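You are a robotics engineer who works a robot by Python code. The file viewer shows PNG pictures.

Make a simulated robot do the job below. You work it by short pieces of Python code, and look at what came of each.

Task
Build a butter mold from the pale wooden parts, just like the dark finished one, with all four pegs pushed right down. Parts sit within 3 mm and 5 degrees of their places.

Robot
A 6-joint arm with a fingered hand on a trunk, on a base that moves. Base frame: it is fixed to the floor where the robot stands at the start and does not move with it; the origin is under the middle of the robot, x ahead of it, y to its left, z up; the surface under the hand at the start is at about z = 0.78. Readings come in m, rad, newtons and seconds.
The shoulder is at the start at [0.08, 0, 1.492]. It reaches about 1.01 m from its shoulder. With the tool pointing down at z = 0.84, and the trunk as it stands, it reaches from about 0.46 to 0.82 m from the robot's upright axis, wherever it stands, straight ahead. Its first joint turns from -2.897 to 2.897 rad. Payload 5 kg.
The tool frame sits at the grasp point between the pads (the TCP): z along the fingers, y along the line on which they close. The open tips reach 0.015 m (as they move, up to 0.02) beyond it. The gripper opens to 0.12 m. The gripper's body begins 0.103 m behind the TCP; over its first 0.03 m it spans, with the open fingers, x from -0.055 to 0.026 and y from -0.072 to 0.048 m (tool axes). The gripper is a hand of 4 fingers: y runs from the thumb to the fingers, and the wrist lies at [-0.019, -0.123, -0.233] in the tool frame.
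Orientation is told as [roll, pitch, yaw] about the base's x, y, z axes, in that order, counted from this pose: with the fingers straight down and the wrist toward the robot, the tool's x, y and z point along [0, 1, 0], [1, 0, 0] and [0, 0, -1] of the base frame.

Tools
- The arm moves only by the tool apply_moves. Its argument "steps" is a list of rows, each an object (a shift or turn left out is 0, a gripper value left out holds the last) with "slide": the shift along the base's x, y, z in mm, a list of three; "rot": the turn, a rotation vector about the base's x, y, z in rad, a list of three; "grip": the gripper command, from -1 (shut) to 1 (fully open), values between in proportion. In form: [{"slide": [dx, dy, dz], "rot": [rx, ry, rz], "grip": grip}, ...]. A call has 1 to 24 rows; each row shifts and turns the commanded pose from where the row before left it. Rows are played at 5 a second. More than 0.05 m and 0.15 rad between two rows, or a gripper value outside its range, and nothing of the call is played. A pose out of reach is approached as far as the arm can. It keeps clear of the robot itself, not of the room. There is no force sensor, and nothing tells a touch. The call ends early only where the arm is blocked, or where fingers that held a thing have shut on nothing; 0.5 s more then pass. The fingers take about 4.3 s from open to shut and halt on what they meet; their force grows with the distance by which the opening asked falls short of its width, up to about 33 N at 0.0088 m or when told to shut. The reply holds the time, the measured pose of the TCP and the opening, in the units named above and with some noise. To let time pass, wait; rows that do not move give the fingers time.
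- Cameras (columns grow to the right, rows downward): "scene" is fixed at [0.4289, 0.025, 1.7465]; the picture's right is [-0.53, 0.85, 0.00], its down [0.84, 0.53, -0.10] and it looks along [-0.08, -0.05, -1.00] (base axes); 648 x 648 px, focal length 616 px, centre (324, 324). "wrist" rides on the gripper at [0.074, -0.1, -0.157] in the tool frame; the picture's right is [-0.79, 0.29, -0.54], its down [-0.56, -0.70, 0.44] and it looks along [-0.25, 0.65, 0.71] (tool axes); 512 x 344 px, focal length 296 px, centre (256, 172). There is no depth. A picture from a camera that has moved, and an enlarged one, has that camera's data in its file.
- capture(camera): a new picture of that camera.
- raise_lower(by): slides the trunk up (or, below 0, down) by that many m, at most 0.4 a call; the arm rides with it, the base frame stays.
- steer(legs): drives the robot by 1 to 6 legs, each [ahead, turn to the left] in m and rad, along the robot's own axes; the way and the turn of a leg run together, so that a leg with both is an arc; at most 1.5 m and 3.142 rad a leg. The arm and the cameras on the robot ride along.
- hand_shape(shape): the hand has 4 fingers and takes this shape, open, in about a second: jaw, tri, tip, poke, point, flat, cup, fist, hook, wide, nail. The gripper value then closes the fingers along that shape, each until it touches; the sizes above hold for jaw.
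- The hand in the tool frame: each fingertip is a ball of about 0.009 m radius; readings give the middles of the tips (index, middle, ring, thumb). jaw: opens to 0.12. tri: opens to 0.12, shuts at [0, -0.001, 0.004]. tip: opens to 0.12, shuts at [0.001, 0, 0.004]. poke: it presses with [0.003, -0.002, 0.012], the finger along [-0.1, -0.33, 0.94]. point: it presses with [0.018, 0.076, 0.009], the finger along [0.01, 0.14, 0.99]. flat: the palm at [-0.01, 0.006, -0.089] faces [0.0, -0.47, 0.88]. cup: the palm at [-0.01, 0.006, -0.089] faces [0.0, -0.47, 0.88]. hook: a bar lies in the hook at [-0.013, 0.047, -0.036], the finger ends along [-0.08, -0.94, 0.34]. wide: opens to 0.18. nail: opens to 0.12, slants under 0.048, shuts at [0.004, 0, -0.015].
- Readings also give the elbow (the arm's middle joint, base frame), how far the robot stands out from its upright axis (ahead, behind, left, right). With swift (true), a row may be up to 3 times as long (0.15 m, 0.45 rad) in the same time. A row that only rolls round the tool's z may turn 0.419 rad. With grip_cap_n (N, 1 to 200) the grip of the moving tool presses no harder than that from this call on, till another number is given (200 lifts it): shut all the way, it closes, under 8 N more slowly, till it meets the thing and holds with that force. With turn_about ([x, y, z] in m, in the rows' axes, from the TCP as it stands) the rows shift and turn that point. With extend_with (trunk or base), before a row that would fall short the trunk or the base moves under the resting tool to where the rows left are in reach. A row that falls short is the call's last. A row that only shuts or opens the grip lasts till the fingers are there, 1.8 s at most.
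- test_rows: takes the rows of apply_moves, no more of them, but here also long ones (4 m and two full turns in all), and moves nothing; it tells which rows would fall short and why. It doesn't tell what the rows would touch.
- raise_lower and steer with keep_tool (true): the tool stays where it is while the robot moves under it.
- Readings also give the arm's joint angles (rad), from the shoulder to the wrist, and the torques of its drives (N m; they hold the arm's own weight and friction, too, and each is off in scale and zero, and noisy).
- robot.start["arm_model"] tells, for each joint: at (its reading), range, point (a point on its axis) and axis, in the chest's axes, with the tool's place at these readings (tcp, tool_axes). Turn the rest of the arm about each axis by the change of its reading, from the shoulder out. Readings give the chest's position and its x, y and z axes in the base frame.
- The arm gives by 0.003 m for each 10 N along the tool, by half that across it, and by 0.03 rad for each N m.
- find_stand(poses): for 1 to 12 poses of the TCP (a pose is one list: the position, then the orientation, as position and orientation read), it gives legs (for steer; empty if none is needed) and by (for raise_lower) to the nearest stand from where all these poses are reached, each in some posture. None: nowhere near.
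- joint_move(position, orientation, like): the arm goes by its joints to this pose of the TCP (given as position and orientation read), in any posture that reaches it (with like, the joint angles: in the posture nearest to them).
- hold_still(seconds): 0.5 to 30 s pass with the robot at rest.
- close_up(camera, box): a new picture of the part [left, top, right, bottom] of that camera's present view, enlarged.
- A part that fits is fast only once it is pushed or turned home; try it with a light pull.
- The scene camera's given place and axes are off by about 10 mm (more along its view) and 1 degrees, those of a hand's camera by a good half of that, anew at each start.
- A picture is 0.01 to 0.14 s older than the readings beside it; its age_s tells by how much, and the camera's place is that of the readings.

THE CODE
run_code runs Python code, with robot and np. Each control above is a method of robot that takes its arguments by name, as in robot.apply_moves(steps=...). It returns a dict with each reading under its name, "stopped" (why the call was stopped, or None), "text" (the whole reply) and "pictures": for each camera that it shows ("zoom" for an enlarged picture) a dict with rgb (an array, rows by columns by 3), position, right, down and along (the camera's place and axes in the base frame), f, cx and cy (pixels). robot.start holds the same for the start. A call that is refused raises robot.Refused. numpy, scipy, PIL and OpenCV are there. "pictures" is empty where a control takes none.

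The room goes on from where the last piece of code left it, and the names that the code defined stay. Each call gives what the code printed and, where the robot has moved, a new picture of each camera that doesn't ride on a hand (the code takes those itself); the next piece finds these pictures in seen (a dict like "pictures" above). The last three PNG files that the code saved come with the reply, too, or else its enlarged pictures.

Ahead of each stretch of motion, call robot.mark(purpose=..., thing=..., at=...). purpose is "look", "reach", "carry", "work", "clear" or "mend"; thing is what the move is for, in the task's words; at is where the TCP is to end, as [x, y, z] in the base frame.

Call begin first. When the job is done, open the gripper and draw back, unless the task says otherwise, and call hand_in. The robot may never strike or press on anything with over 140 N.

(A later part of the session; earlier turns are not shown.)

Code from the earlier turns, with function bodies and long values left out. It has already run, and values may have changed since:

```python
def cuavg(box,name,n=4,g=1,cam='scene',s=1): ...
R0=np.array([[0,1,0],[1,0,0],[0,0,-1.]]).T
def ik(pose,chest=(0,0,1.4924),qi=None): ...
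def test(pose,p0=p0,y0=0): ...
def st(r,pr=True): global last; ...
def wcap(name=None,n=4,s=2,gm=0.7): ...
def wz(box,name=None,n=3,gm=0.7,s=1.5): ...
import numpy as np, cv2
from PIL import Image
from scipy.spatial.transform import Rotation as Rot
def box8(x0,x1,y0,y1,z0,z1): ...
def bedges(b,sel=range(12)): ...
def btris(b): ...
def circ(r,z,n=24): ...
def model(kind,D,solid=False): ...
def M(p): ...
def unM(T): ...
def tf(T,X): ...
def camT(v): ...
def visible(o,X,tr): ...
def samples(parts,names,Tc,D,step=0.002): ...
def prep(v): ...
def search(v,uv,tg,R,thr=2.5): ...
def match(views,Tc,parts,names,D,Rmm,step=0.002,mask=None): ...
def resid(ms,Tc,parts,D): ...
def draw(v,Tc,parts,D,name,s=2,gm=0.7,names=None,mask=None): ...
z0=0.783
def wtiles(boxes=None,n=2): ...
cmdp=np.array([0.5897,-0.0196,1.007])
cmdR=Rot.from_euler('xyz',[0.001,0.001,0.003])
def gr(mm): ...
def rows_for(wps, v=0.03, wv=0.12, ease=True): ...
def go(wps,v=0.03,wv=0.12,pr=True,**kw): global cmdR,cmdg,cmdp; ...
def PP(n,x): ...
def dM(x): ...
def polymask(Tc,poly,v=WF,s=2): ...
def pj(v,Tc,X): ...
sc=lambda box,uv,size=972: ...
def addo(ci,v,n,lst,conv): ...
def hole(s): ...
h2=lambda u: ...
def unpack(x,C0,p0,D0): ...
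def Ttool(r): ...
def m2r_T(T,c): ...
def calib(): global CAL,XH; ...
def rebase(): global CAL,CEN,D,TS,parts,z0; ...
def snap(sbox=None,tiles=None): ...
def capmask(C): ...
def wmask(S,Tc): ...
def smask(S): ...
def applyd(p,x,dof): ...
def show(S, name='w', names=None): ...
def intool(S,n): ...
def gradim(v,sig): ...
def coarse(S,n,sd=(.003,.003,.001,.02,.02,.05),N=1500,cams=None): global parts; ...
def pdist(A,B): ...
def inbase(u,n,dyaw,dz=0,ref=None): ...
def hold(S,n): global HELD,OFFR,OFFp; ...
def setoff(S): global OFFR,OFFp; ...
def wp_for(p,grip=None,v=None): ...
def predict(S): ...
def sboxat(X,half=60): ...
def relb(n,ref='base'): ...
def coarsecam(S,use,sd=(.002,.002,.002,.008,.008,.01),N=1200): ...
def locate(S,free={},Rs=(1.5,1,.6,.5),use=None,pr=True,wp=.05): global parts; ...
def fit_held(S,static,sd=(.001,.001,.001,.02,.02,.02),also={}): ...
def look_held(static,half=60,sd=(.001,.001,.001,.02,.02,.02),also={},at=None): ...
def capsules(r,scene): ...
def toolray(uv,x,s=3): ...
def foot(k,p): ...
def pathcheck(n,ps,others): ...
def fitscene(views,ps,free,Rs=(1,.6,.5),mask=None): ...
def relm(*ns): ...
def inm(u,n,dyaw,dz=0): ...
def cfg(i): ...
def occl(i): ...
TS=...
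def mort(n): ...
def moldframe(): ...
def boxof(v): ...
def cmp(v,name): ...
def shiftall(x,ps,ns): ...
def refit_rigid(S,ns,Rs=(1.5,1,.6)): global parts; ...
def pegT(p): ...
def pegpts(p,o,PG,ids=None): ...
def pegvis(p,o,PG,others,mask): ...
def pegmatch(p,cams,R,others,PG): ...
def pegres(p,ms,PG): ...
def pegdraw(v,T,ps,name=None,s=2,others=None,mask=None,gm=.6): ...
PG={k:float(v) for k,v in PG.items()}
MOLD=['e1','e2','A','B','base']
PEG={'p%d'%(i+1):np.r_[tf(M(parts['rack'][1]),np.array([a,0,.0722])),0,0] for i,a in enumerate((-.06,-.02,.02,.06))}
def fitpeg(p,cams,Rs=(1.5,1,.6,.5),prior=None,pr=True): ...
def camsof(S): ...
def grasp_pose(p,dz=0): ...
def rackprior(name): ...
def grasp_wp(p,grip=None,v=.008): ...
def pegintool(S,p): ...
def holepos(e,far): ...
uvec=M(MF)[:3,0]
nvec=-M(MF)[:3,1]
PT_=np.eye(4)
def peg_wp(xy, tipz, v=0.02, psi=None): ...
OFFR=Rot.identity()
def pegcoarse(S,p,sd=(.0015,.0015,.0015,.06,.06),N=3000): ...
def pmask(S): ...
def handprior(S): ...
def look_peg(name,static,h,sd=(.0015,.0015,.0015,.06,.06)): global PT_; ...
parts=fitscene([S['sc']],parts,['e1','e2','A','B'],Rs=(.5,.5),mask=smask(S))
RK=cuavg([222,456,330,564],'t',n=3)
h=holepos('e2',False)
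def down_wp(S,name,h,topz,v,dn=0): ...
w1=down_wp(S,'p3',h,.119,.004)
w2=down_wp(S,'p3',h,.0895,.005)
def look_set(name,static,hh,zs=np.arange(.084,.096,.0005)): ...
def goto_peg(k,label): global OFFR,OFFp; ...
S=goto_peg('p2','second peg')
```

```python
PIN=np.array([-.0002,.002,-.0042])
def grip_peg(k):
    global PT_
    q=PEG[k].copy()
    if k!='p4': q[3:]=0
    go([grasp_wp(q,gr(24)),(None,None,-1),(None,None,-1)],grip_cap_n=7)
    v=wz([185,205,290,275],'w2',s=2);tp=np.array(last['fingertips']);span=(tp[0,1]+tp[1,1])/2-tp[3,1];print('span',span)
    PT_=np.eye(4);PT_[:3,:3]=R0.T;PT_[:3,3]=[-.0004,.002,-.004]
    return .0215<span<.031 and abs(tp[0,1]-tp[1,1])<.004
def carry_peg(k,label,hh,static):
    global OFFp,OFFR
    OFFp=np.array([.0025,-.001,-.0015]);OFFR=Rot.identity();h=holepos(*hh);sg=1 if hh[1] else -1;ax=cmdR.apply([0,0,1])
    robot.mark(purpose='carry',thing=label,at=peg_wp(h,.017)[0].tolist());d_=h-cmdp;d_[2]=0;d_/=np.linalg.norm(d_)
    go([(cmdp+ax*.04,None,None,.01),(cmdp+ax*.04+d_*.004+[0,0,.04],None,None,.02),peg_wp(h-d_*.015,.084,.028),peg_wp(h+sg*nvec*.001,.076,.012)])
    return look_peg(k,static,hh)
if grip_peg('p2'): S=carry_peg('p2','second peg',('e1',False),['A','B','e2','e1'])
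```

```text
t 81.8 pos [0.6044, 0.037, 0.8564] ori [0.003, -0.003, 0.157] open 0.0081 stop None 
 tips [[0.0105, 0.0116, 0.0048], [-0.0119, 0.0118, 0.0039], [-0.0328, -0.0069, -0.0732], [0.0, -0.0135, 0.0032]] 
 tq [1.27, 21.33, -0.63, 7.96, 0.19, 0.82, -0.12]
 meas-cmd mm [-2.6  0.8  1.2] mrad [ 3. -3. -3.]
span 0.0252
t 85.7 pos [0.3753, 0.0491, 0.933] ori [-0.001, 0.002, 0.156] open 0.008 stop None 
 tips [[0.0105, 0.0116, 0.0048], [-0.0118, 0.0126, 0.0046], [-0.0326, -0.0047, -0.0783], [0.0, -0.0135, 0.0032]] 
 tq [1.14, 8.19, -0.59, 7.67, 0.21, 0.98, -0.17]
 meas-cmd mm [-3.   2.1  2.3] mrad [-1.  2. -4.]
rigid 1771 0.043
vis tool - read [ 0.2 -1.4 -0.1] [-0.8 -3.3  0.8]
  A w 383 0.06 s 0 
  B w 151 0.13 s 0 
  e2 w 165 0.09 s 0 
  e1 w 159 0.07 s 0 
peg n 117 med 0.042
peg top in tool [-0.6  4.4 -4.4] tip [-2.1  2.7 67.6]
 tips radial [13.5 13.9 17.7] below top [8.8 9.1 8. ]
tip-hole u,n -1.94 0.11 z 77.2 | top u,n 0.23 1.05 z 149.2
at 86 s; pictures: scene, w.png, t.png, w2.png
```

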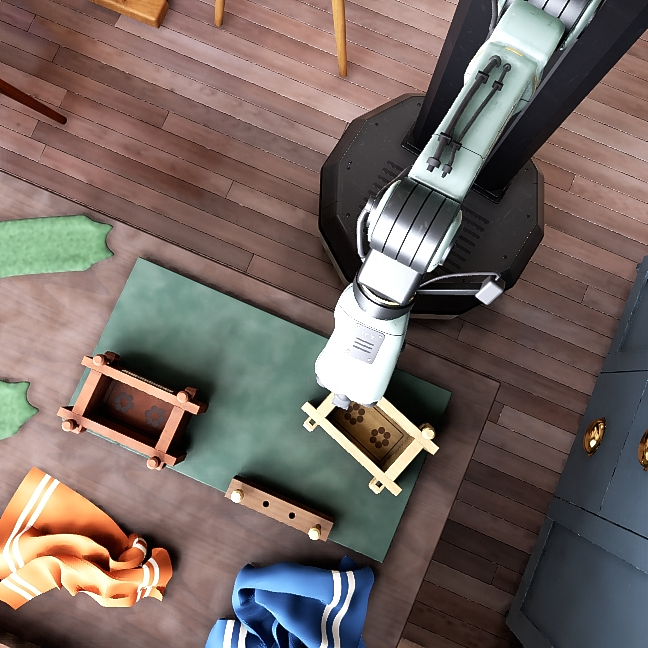

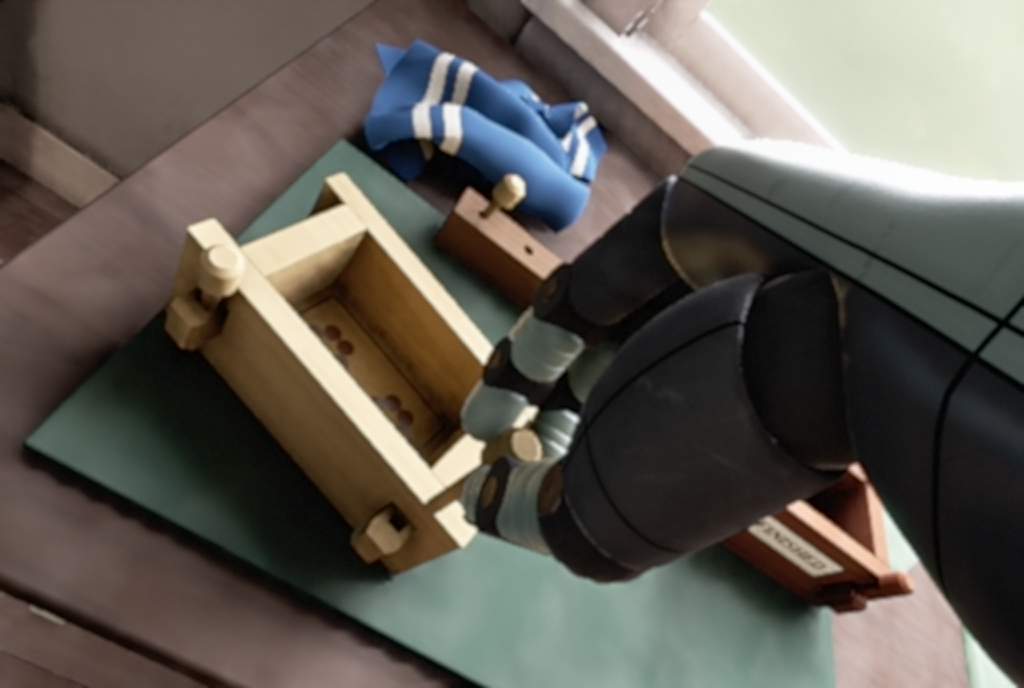

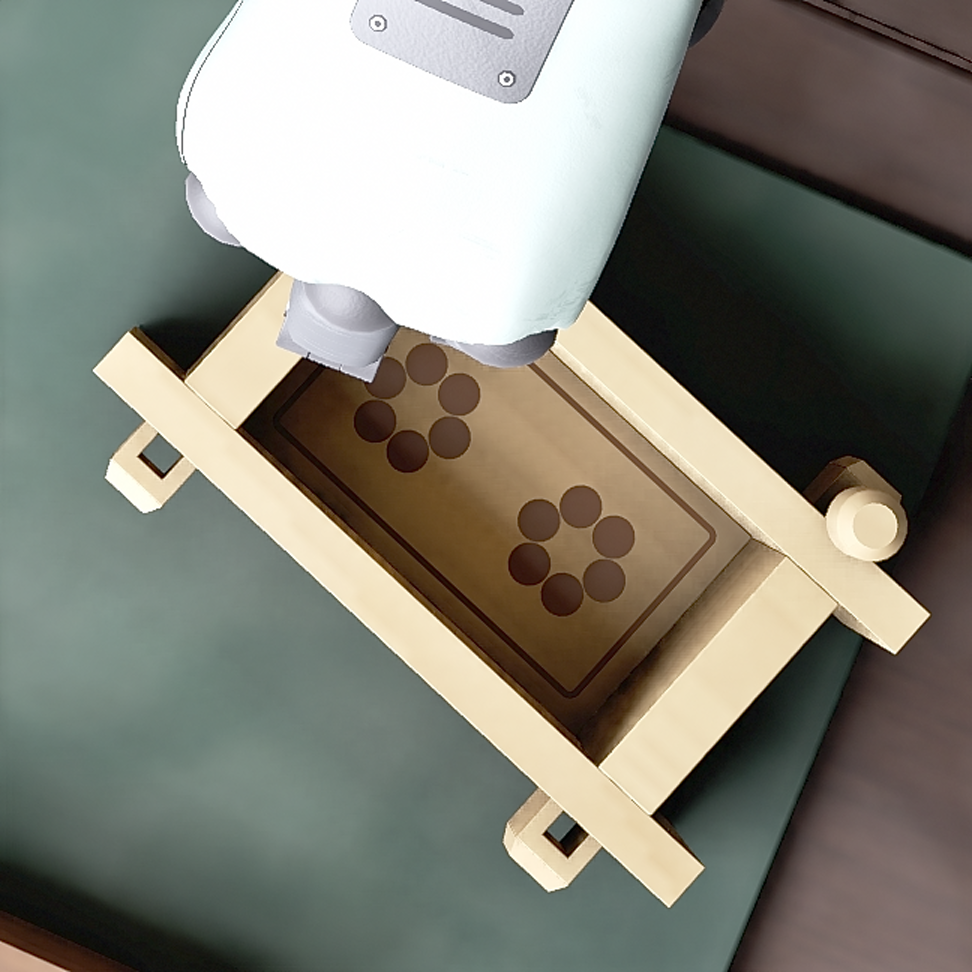

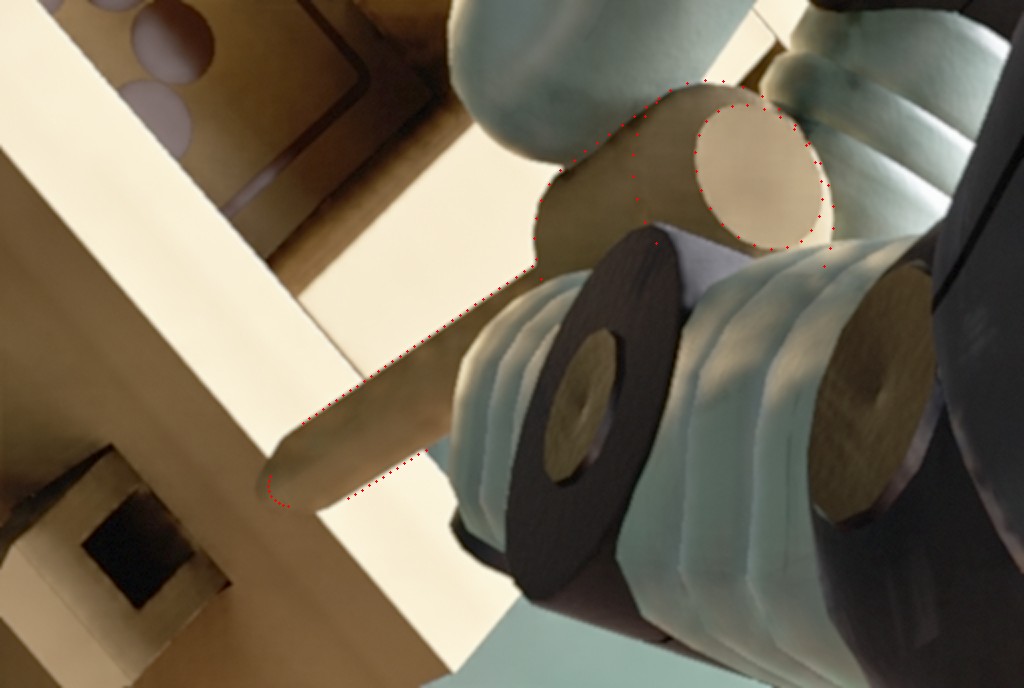

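```python
def to_mouth(k,hh,static):
    h=holepos(*hh);sg=1 if hh[1] else -1
    go([peg_wp(h+sg*nvec*.001,.071,.005),peg_wp(h+sg*nvec*.0005,.0525,.007)])
    return look_peg(k,static,hh,sd=(.0005,.0005,.0005,.015,.015))
S=to_mouth('p2',('e1',False),['A','B','e2','e1'])
```

```text
t 86.9 pos [0.3757, 0.0488, 0.9077] ori [0.026, -0.02, 0.158] open 0.0073 stop None 
 tips [[0.0121, 0.0122, 0.0038], [-0.0118, 0.0126, 0.0046], [-0.0326, -0.0047, -0.0783], [0.0, -0.0135, 0.0032]] 
 tq [1.22, 7.05, -1.12, 9.08, 0.25, 0.96, -0.16]
 meas-cmd mm [-1.1  1.6  1.8] mrad [ 2.  2. -5.]
rigid 1796 0.042
vis tool - read [-0.3 -1.3 -0.8] [-0.4 -2.2 -0.5]
  A w 356 0.06 s 0 
  B w 145 0.13 s 0 
  e2 w 169 0.08 s 0 
  e1 w 185 0.07 s 0 
peg n 122 med 0.053
peg top in tool [-0.6  4.1 -4.7] tip [-1.   1.5 67.2]
 tips radial [15.3 14.3 17.3] below top [8.2 9.1 8.6]
tip-hole u,n 0.75 -0.78 z 51.6 | top u,n -0.28 0.60 z 123.6
at 87 s; pictures: scene, w.png, t.png, w2.png
```

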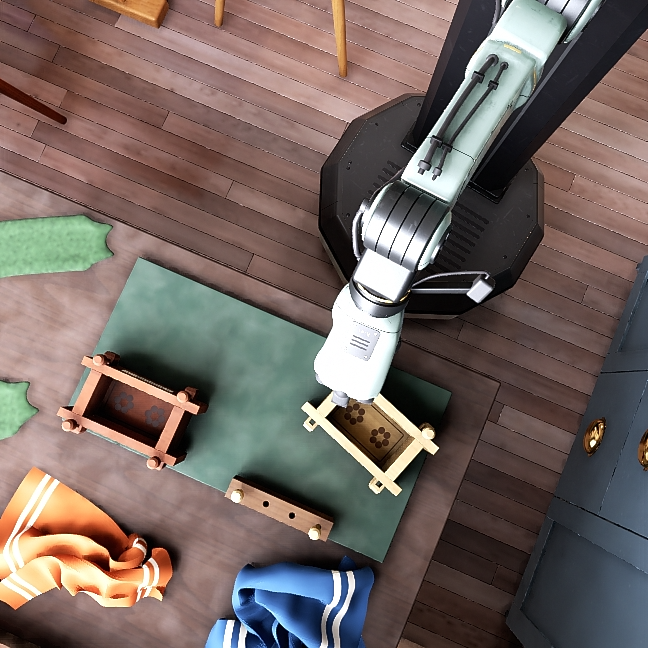

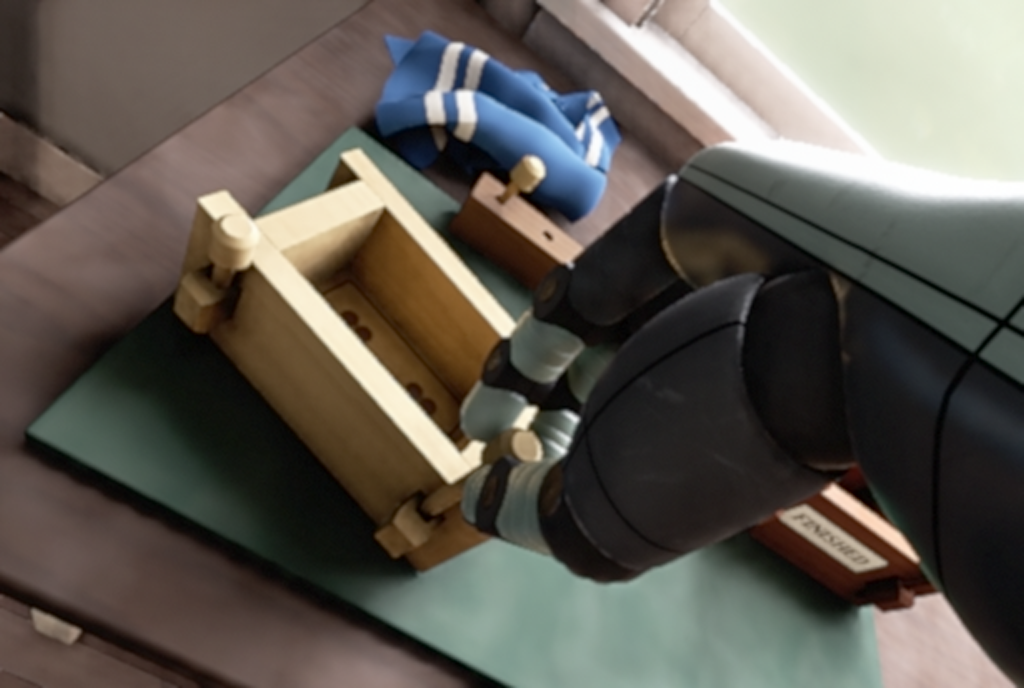

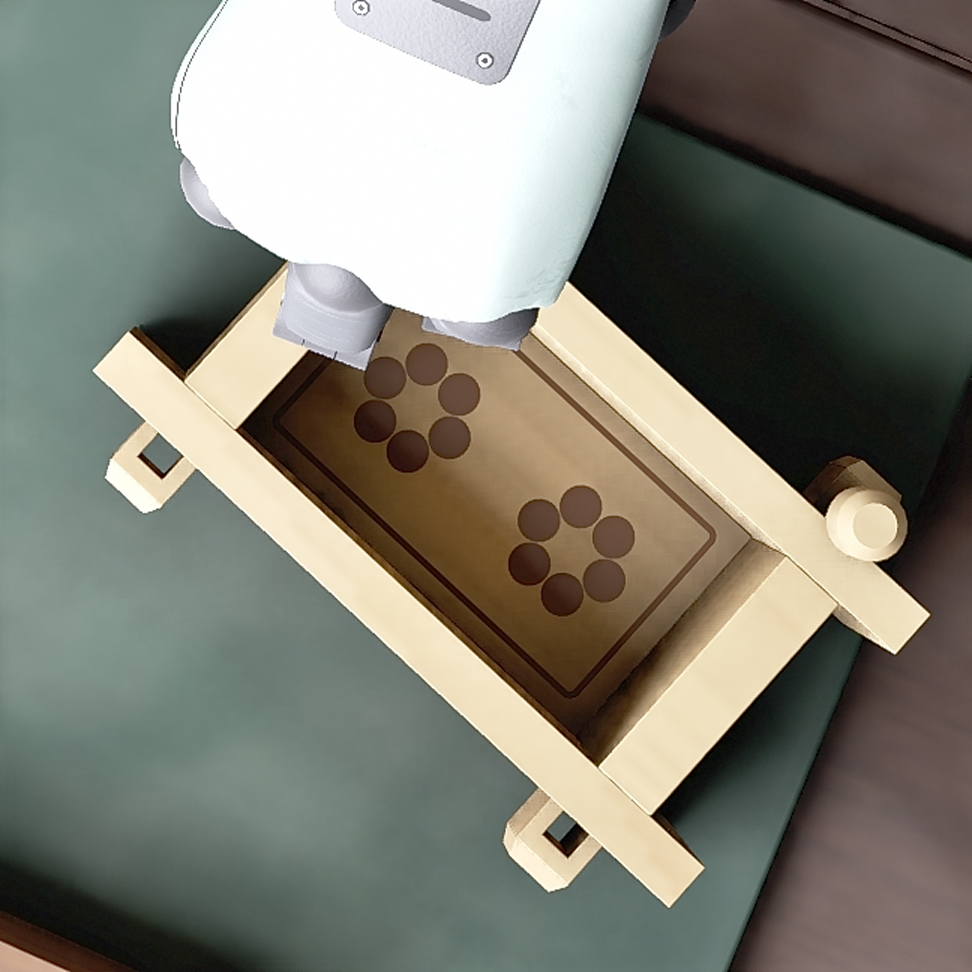

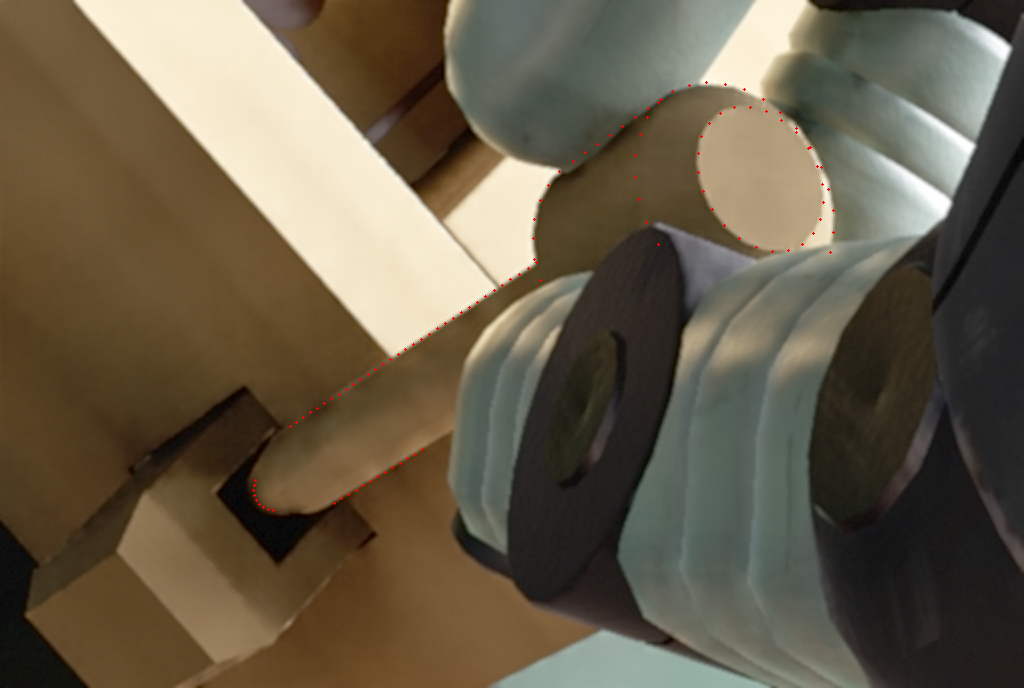

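```python
def insert(k,label,hh,static):
    h=holepos(*hh);w1=down_wp(S,k,h,.119,.005);w2=down_wp(S,k,h,.0895,.005)
    robot.mark(purpose='work',thing=label,at=w2[0].tolist());go([w1,w2])
    S2=look_peg(k,static,hh,sd=(.0007,.0007,.0015,.02,.02));p=PEG[k]
    if p[2]-z0<.0935 and np.linalg.norm(p[:2]-holepos(*hh)[:2])<.003:
        robot.mark(purpose='clear',thing=label,at=(cmdp+[0,0,.022]).tolist());go([(None,None,gr(22)),(cmdp+[0,0,.022],None,None,.011)])
        return look_set(k,static,hh)
    print('NOT released');return S2
RK=cuavg([222,456,330,564],'rk',n=3)
S=insert('p2','second peg',('e1',False),['A','B','e2','e1'])
```

```text
t 88.6 pos [0.3758, 0.0493, 0.8743] ori [0.026, -0.023, 0.156] open 0.0074 stop None 
 tips [[0.0123, 0.0107, 0.0043], [-0.0123, 0.0118, 0.004], [-0.0326, -0.0047, -0.0783], [0.0, -0.0135, 0.0032]] 
 tq [0.74, 6.0, -1.55, 7.05, 0.02, 0.42, -0.13]
 meas-cmd mm [-1.1  2.4  2.5] mrad [ 2. -1. -7.]
rigid 1815 0.048
vis tool - read [-0.1 -1.3 -0.6] [ 1.  -2.   4.1]
  A w 280 0.05 s 0 
  B w 142 0.16 s 0 
  e2 w 170 0.07 s 0 
  e1 w 122 0.05 s 0 
peg n 78 med 0.032
peg top in tool [-0.   3.1 -5.8] tip [-1.6  1.2 66.1]
 tips radial [14.8 15.  16.4] below top [9.7 9.9 9.5]
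tip-hole u,n 0.72 -0.47 z 19.5 | top u,n 0.43 -0.28 z 91.5
t 90.4 pos [0.3754, 0.0482, 0.8954] ori [0.026, -0.023, 0.156] open 0.0227 stop None 
 tips [[0.0106, 0.0207, 0.005], [-0.0109, 0.0198, 0.005], [-0.0327, -0.0089, -0.0662], [0.0005, -0.0211, 0.003]] 
 tq [1.35, 8.04, -1.03, 8.19, 0.15, 0.89, -0.01]
 meas-cmd mm [-1.5  1.3  1.6] mrad [ 2. -1. -7.]
rigid 1814 0.061
peg n 85 med 0.043
p2 top u,n -0.35 -0.11 z 83.77 tilt [ 0.005 -0.006] coarse 0.084
at 90 s; pictures: scene, w.png, t.png, w2.png
```

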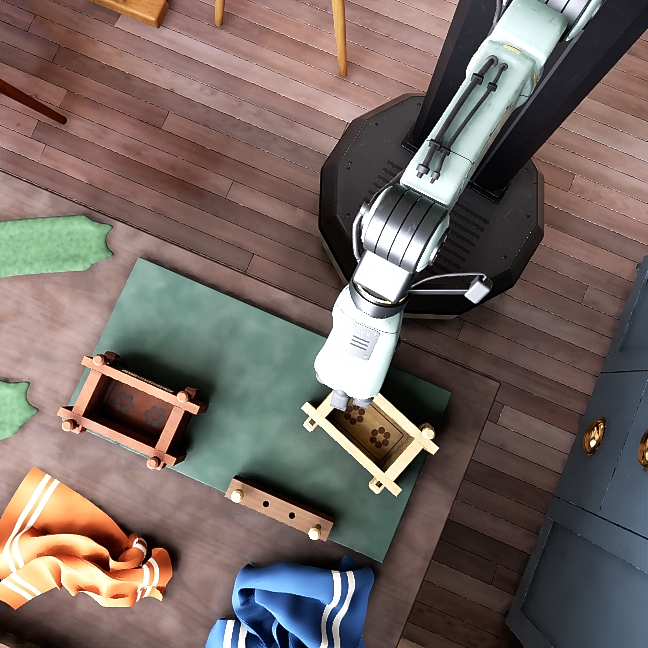

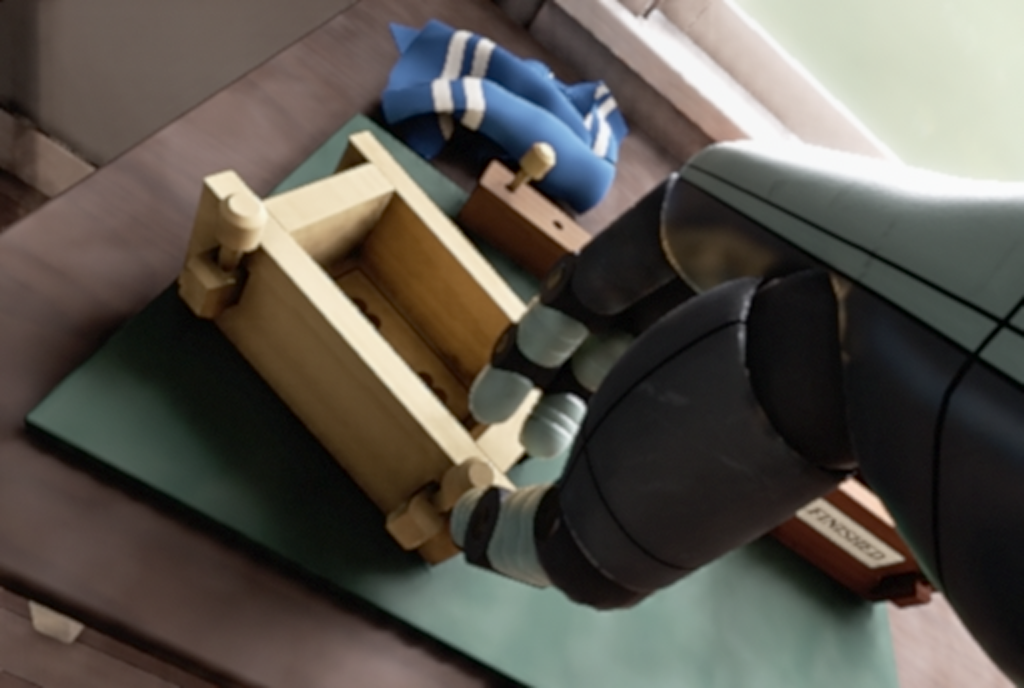

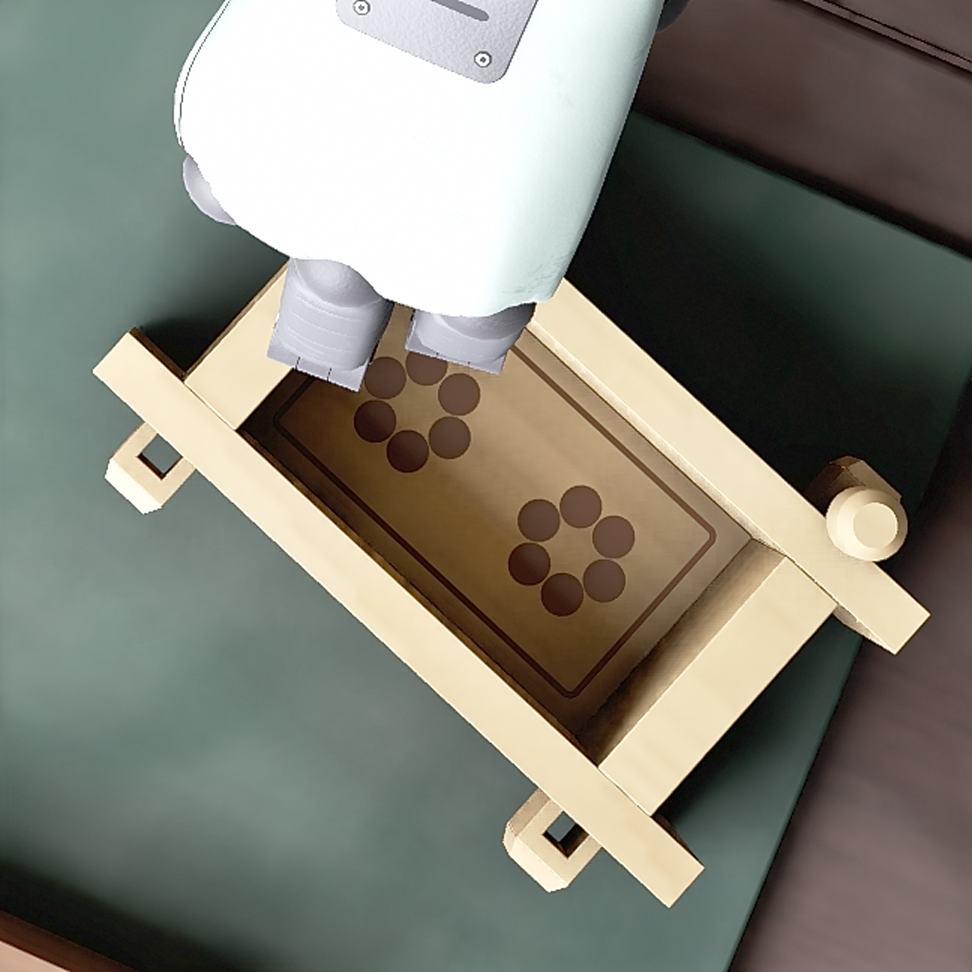

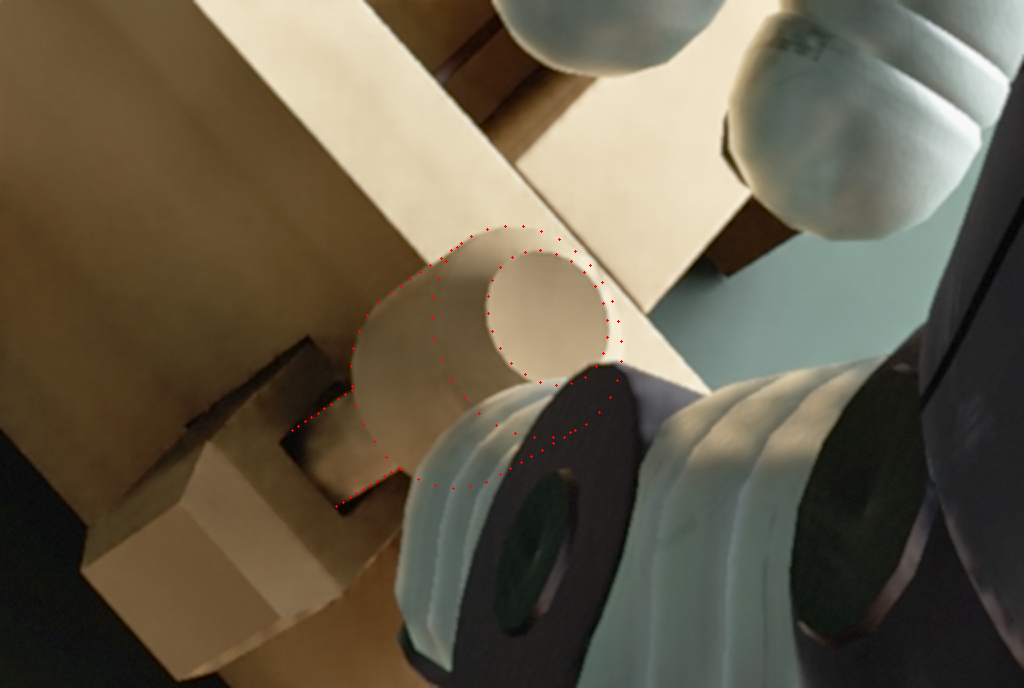

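```python
def checkpeg(k,hh,cams):
    h=holepos(*hh);p=fitpeg(np.r_[h[:2],z0+.0855,0,0],cams,Rs=(1.5,1,.6,.4));PEG[k]=p
    print(k,'top u,n %.2f %.2f z %.2f'%tuple(1000*x for x in((p[:3]-h)@uvec,(p[:3]-h)@nvec,p[2]-z0)),'tilt',p[3:].round(3));return p
S_p2=S;v=wz([60,80,195,170],n=4)
p=checkpeg('p3',('e2',False),[([v],S['Tc'],None),([S['sc']],TS,None)])
imchk=pegdraw(v,S['Tc'],[p],None,others=parts)
S=goto_peg('p4','third peg')
checkpeg('p2',('e1',False),[([S_p2['views'][-1]],S_p2['Tc'],wmask(S_p2,S_p2['Tc'])),([S['sc']],TS,None)])
Image.fromarray(imchk).save('chk.png')
```

```text
peg n 196 med 0.051
p3 top u,n -0.43 -0.84 z 86.02 tilt [-0.009 -0.021]
t 93.1 pos [0.5978, 0.112, 0.8787] ori [0.07, 0.079, 0.16] open 0.0266 stop None 
 tips [[0.0112, 0.0238, 0.0052], [-0.0112, 0.0232, 0.0052], [-0.0327, -0.0089, -0.0662], [-0.0003, -0.0242, 0.0029]] 
 tq [1.43, 21.9, -0.88, 8.55, 0.07, 0.89, -0.11]
 meas-cmd mm [-1.5  0.6  1.5] mrad [-0. -3. -0.]
vis tool - read [ 0.7  0.6 -0.8] [-0.8 -2.3  2.9]
  rack w 203 0.06 s 0 
  B w 56 0.03 s 0 
  e2 w 27 0.07 s 0 
peg n 267 med 0.051
[0.5988 0.114  0.86   0.061  0.0881] [ 0.11278095  1.9871307  17.8793655 ]
peg n 105 med 0.067
p2 top u,n -0.30 -0.49 z 84.21 tilt [ 0.001 -0.017]
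at 93 s; pictures: scene, t.png, w2.png, chk.png
```

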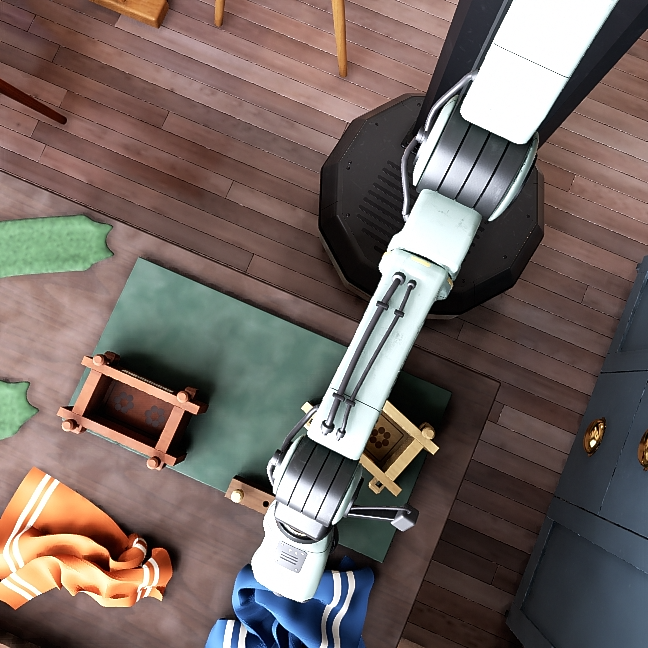

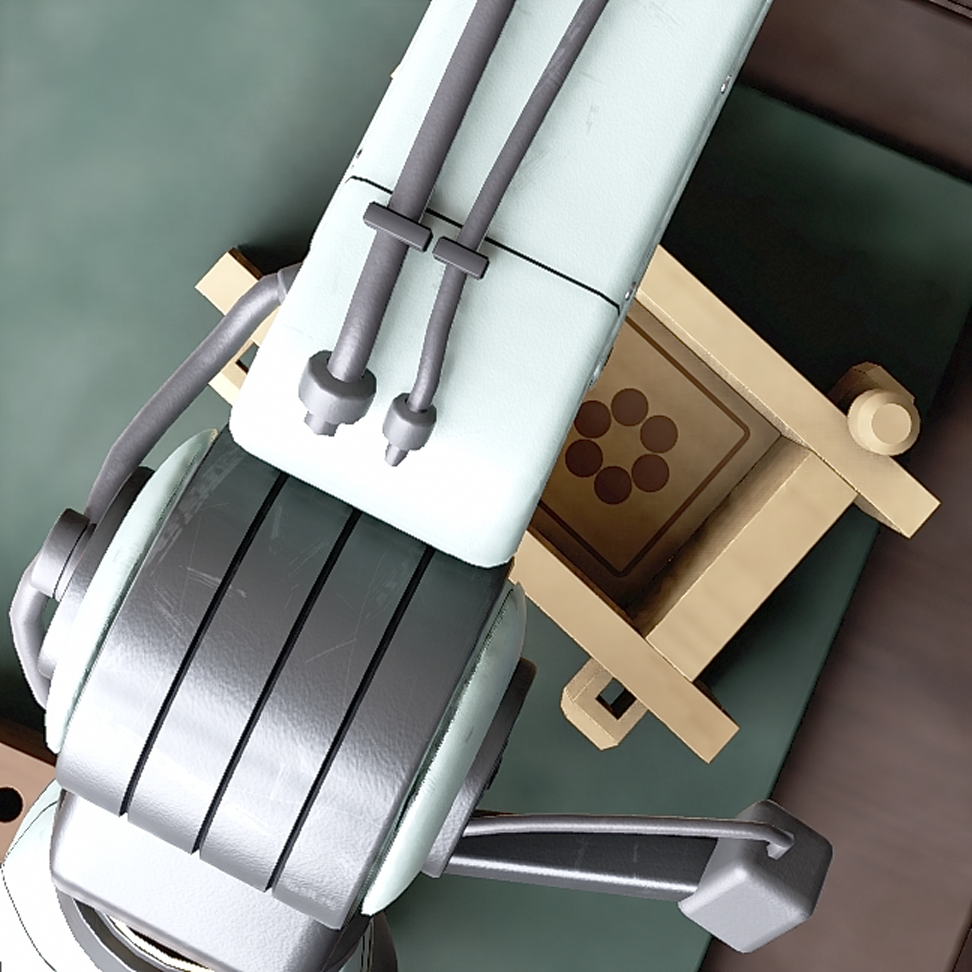

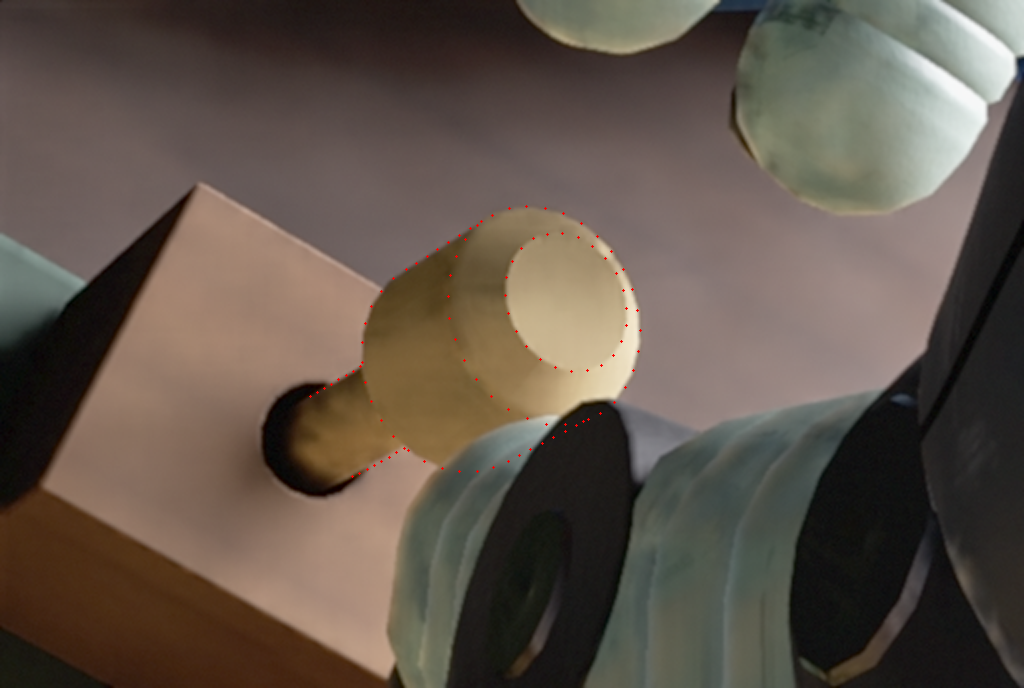

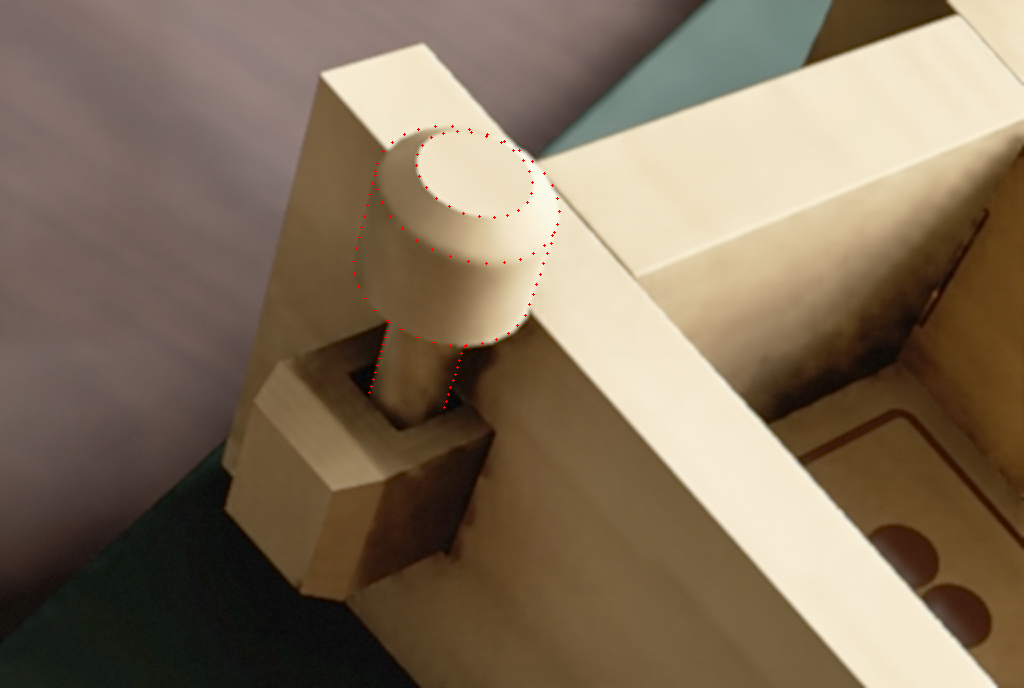

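```python
if grip_peg('p4'): S=carry_peg('p4','third peg',('e2',True),['A','B','e2','e1','rack'])
```

```text
t 95.7 pos [0.5962, 0.1142, 0.8543] ori [0.07, 0.077, 0.16] open 0.0083 stop None 
 tips [[0.0101, 0.0096, 0.0049], [-0.011, 0.0112, 0.0042], [-0.0326, -0.0071, -0.0739], [0.0002, -0.0145, 0.0029]] 
 tq [2.17, 22.56, -0.99, 8.25, 0.04, 0.68, -0.17]
 meas-cmd mm [-1.1  1.3 -1. ] mrad [-4. -0. -0.]
span 0.0249
t 98.8 pos [0.4961, 0.1561, 0.9322] ori [0.002, -0.001, 0.158] open 0.0084 stop None 
 tips [[0.0101, 0.0096, 0.0049], [-0.011, 0.0112, 0.0042], [-0.0334, -0.0051, -0.0766], [0.0002, -0.0145, 0.0029]] 
 tq [1.45, 16.82, -1.07, 7.54, -0.04, 0.84, -0.15]
 meas-cmd mm [-1.9  1.2  1.5] mrad [ 2. -1. -2.]
rigid 1141 0.064
vis tool - read [0.5 0.5 0. ] [-0.9  0.8  1. ]
  A w 98 0.03 s 0 
  B w 223 0.06 s 0 
  e2 w 161 0.06 s 0 
  rack w 14 0.04 s 0 
peg n 108 med 0.036
peg top in tool [-0.7  1.  -5.5] tip [-0.9  1.  66.5]
 tips radial [13.8 14.5 15.5] below top [10.4  9.8  8.4]
tip-hole u,n 0.15 1.06 z 77.6 | top u,n 0.23 0.97 z 149.6
at 99 s; pictures: scene, w.png, t.png, w2.png
```

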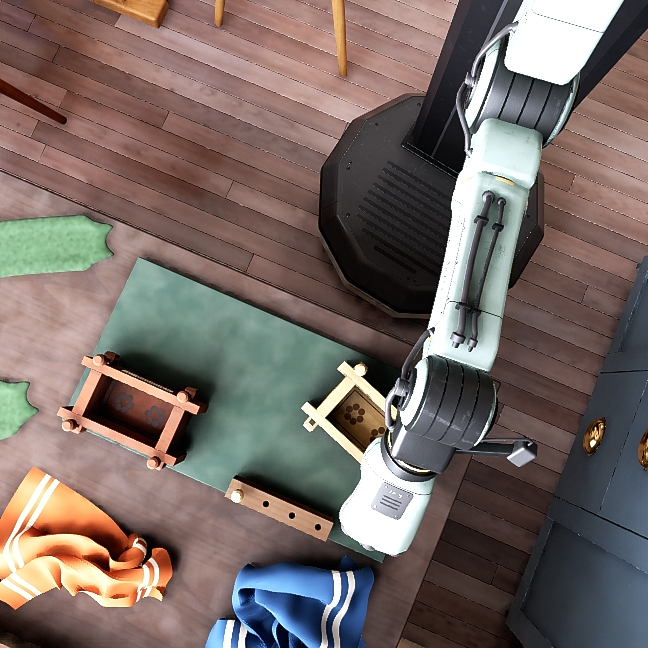

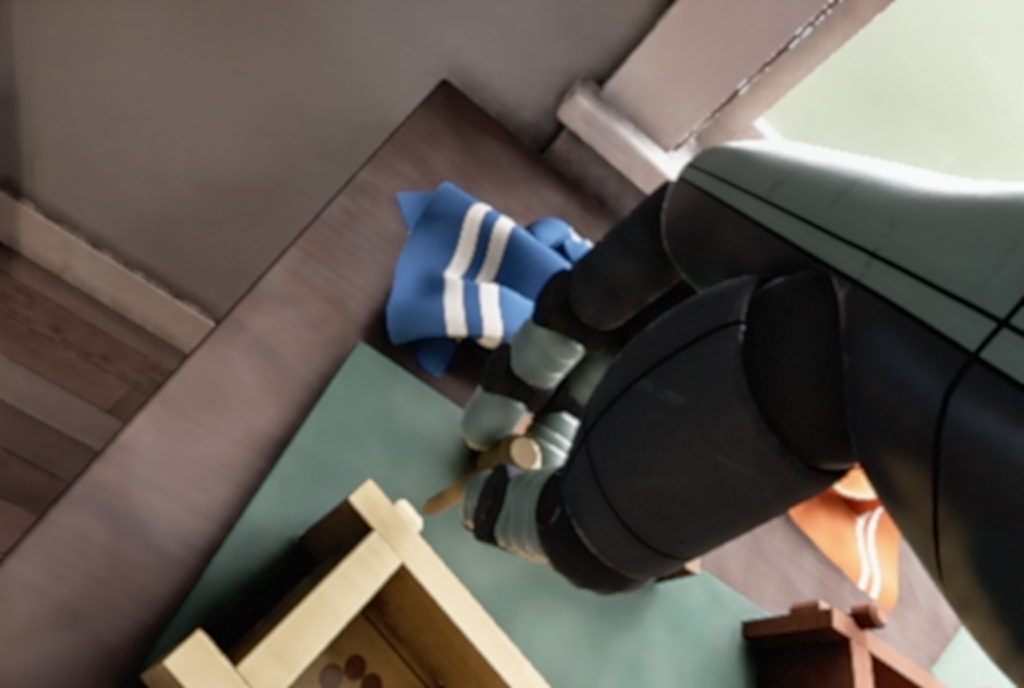

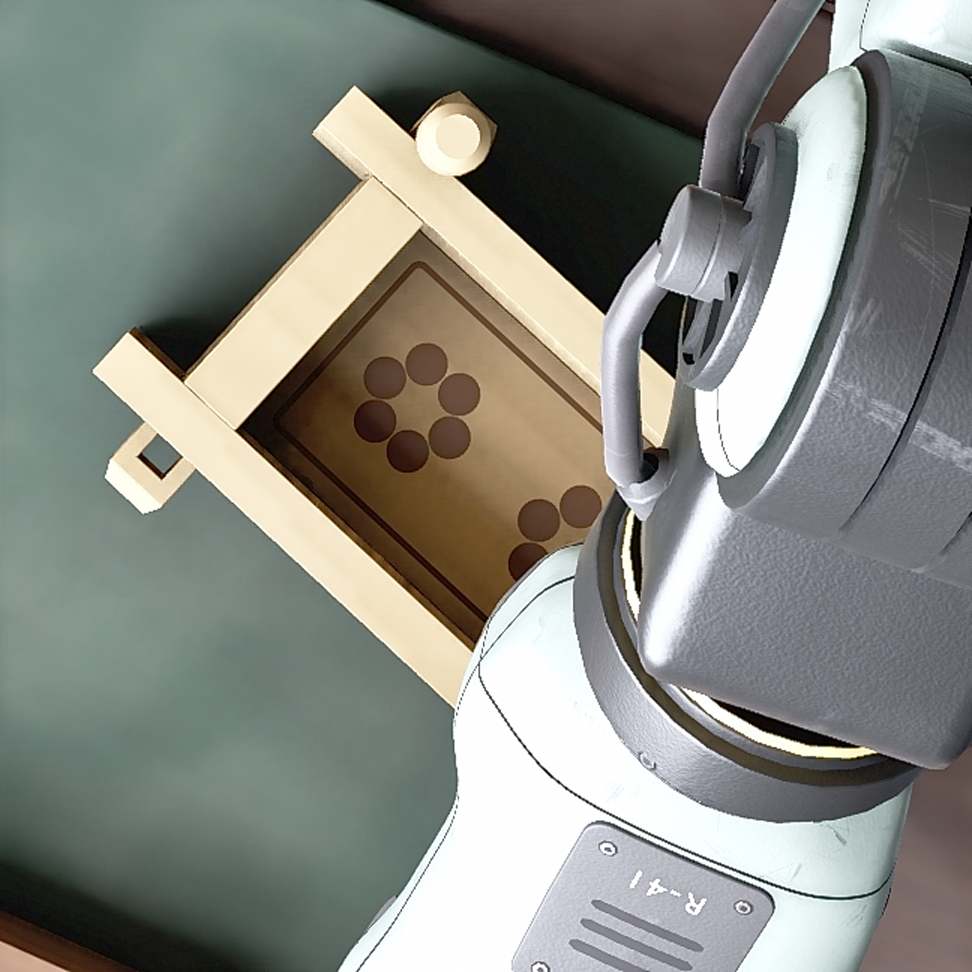

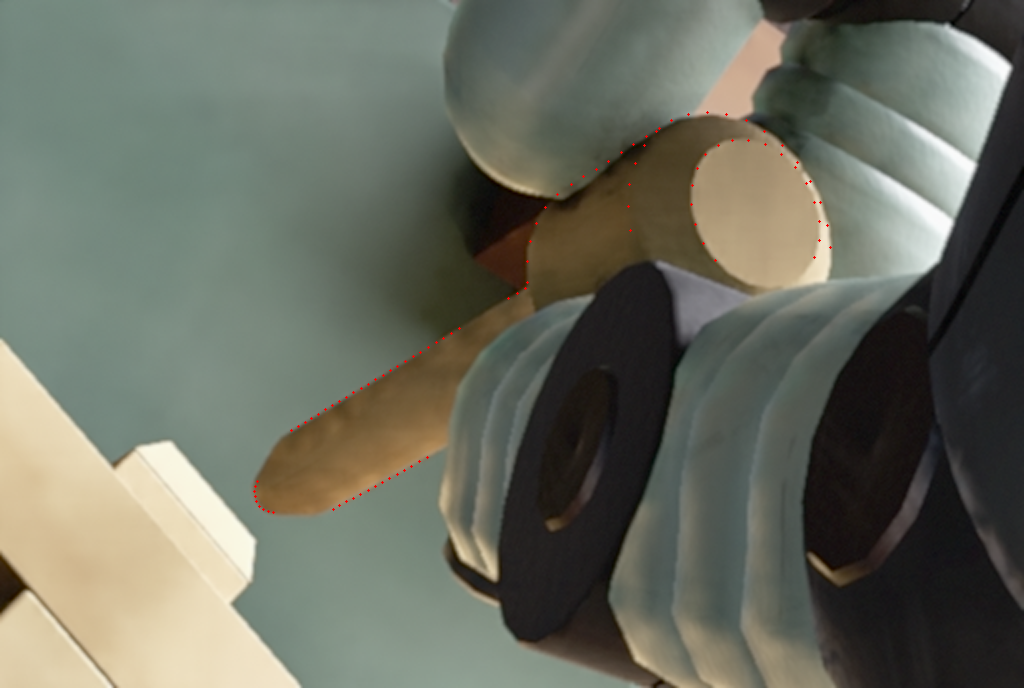

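```python
checkpeg('p2',('e1',False),[([S_p2['views'][-1]],S_p2['Tc'],wmask(S_p2,S_p2['Tc'])),([S['sc']],TS,None)])
def to_mouth_far(k,hh,static):
    global PT_
    h=holepos(*hh);keep=PT_.copy()
    go([peg_wp(h+nvec*.0005,.070,.008),peg_wp(h+nvec*.0002,.0525,.007)])
    S=look_peg(k,static,hh,sd=(.0003,.0003,.0003,.006,.006))
    if np.linalg.norm(tf(PT_,np.array([0,0,-.04]))-tf(keep,np.array([0,0,-.04])))<.0015:
        PT_=keep;T=S['Tt']@PT_;ax=T[:3,2];PEG[k]=np.r_[T[:3,3],-np.arcsin(ax[1]),np.arctan2(ax[0],ax[2])];tip=tf(T,np.array([0,0,-PG['L']]))-holepos(*hh)
        print('kept grip: tip u,n,z',(np.array([tip@uvec,tip@nvec,tip[2]])*1000).round(2))
    return S
S=to_mouth_far('p4',('e2',True),['A','B','e2','e1','rack'])
```

```text
peg n 146 med 0.061
p2 top u,n -0.02 -1.88 z 86.13 tilt [-0.011 -0.043]
t 100.0 pos [0.4956, 0.1569, 0.907] ori [0.002, 0.001, 0.156] open 0.0084 stop None 
 tips [[0.0101, 0.0096, 0.0049], [-0.011, 0.0112, 0.0042], [-0.0334, -0.0051, -0.0766], [0.0002, -0.0145, 0.0029]] 
 tq [1.5, 15.75, -0.63, 8.98, -0.09, 0.97, -0.16]
 meas-cmd mm [-1.6  2.1  1.4] mrad [ 0.  0. -5.]
rigid 1125 0.063
vis tool - read [-0.4 -0.1 -1.3] [-1.5 -1.6  2.5]
  A w 103 0.04 s 0 
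  B w 226 0.06 s 0 
  e2 w 177 0.05 s 0 
  rack w 9 0.21 s 0 
peg n 91 med 0.029
peg top in tool [-0.9  1.3 -5. ] tip [-1.5  1.9 67. ]
 tips radial [13.8 14.  15.9] below top [9.9 9.4 7.8]
tip-hole u,n -0.30 0.66 z 50.5 | top u,n 0.08 -0.04 z 122.5
kept grip: tip u,n,z [ 0.03 -0.32 51.05]
at 100 s; pictures: scene, w.png, t.png, w2.png
```

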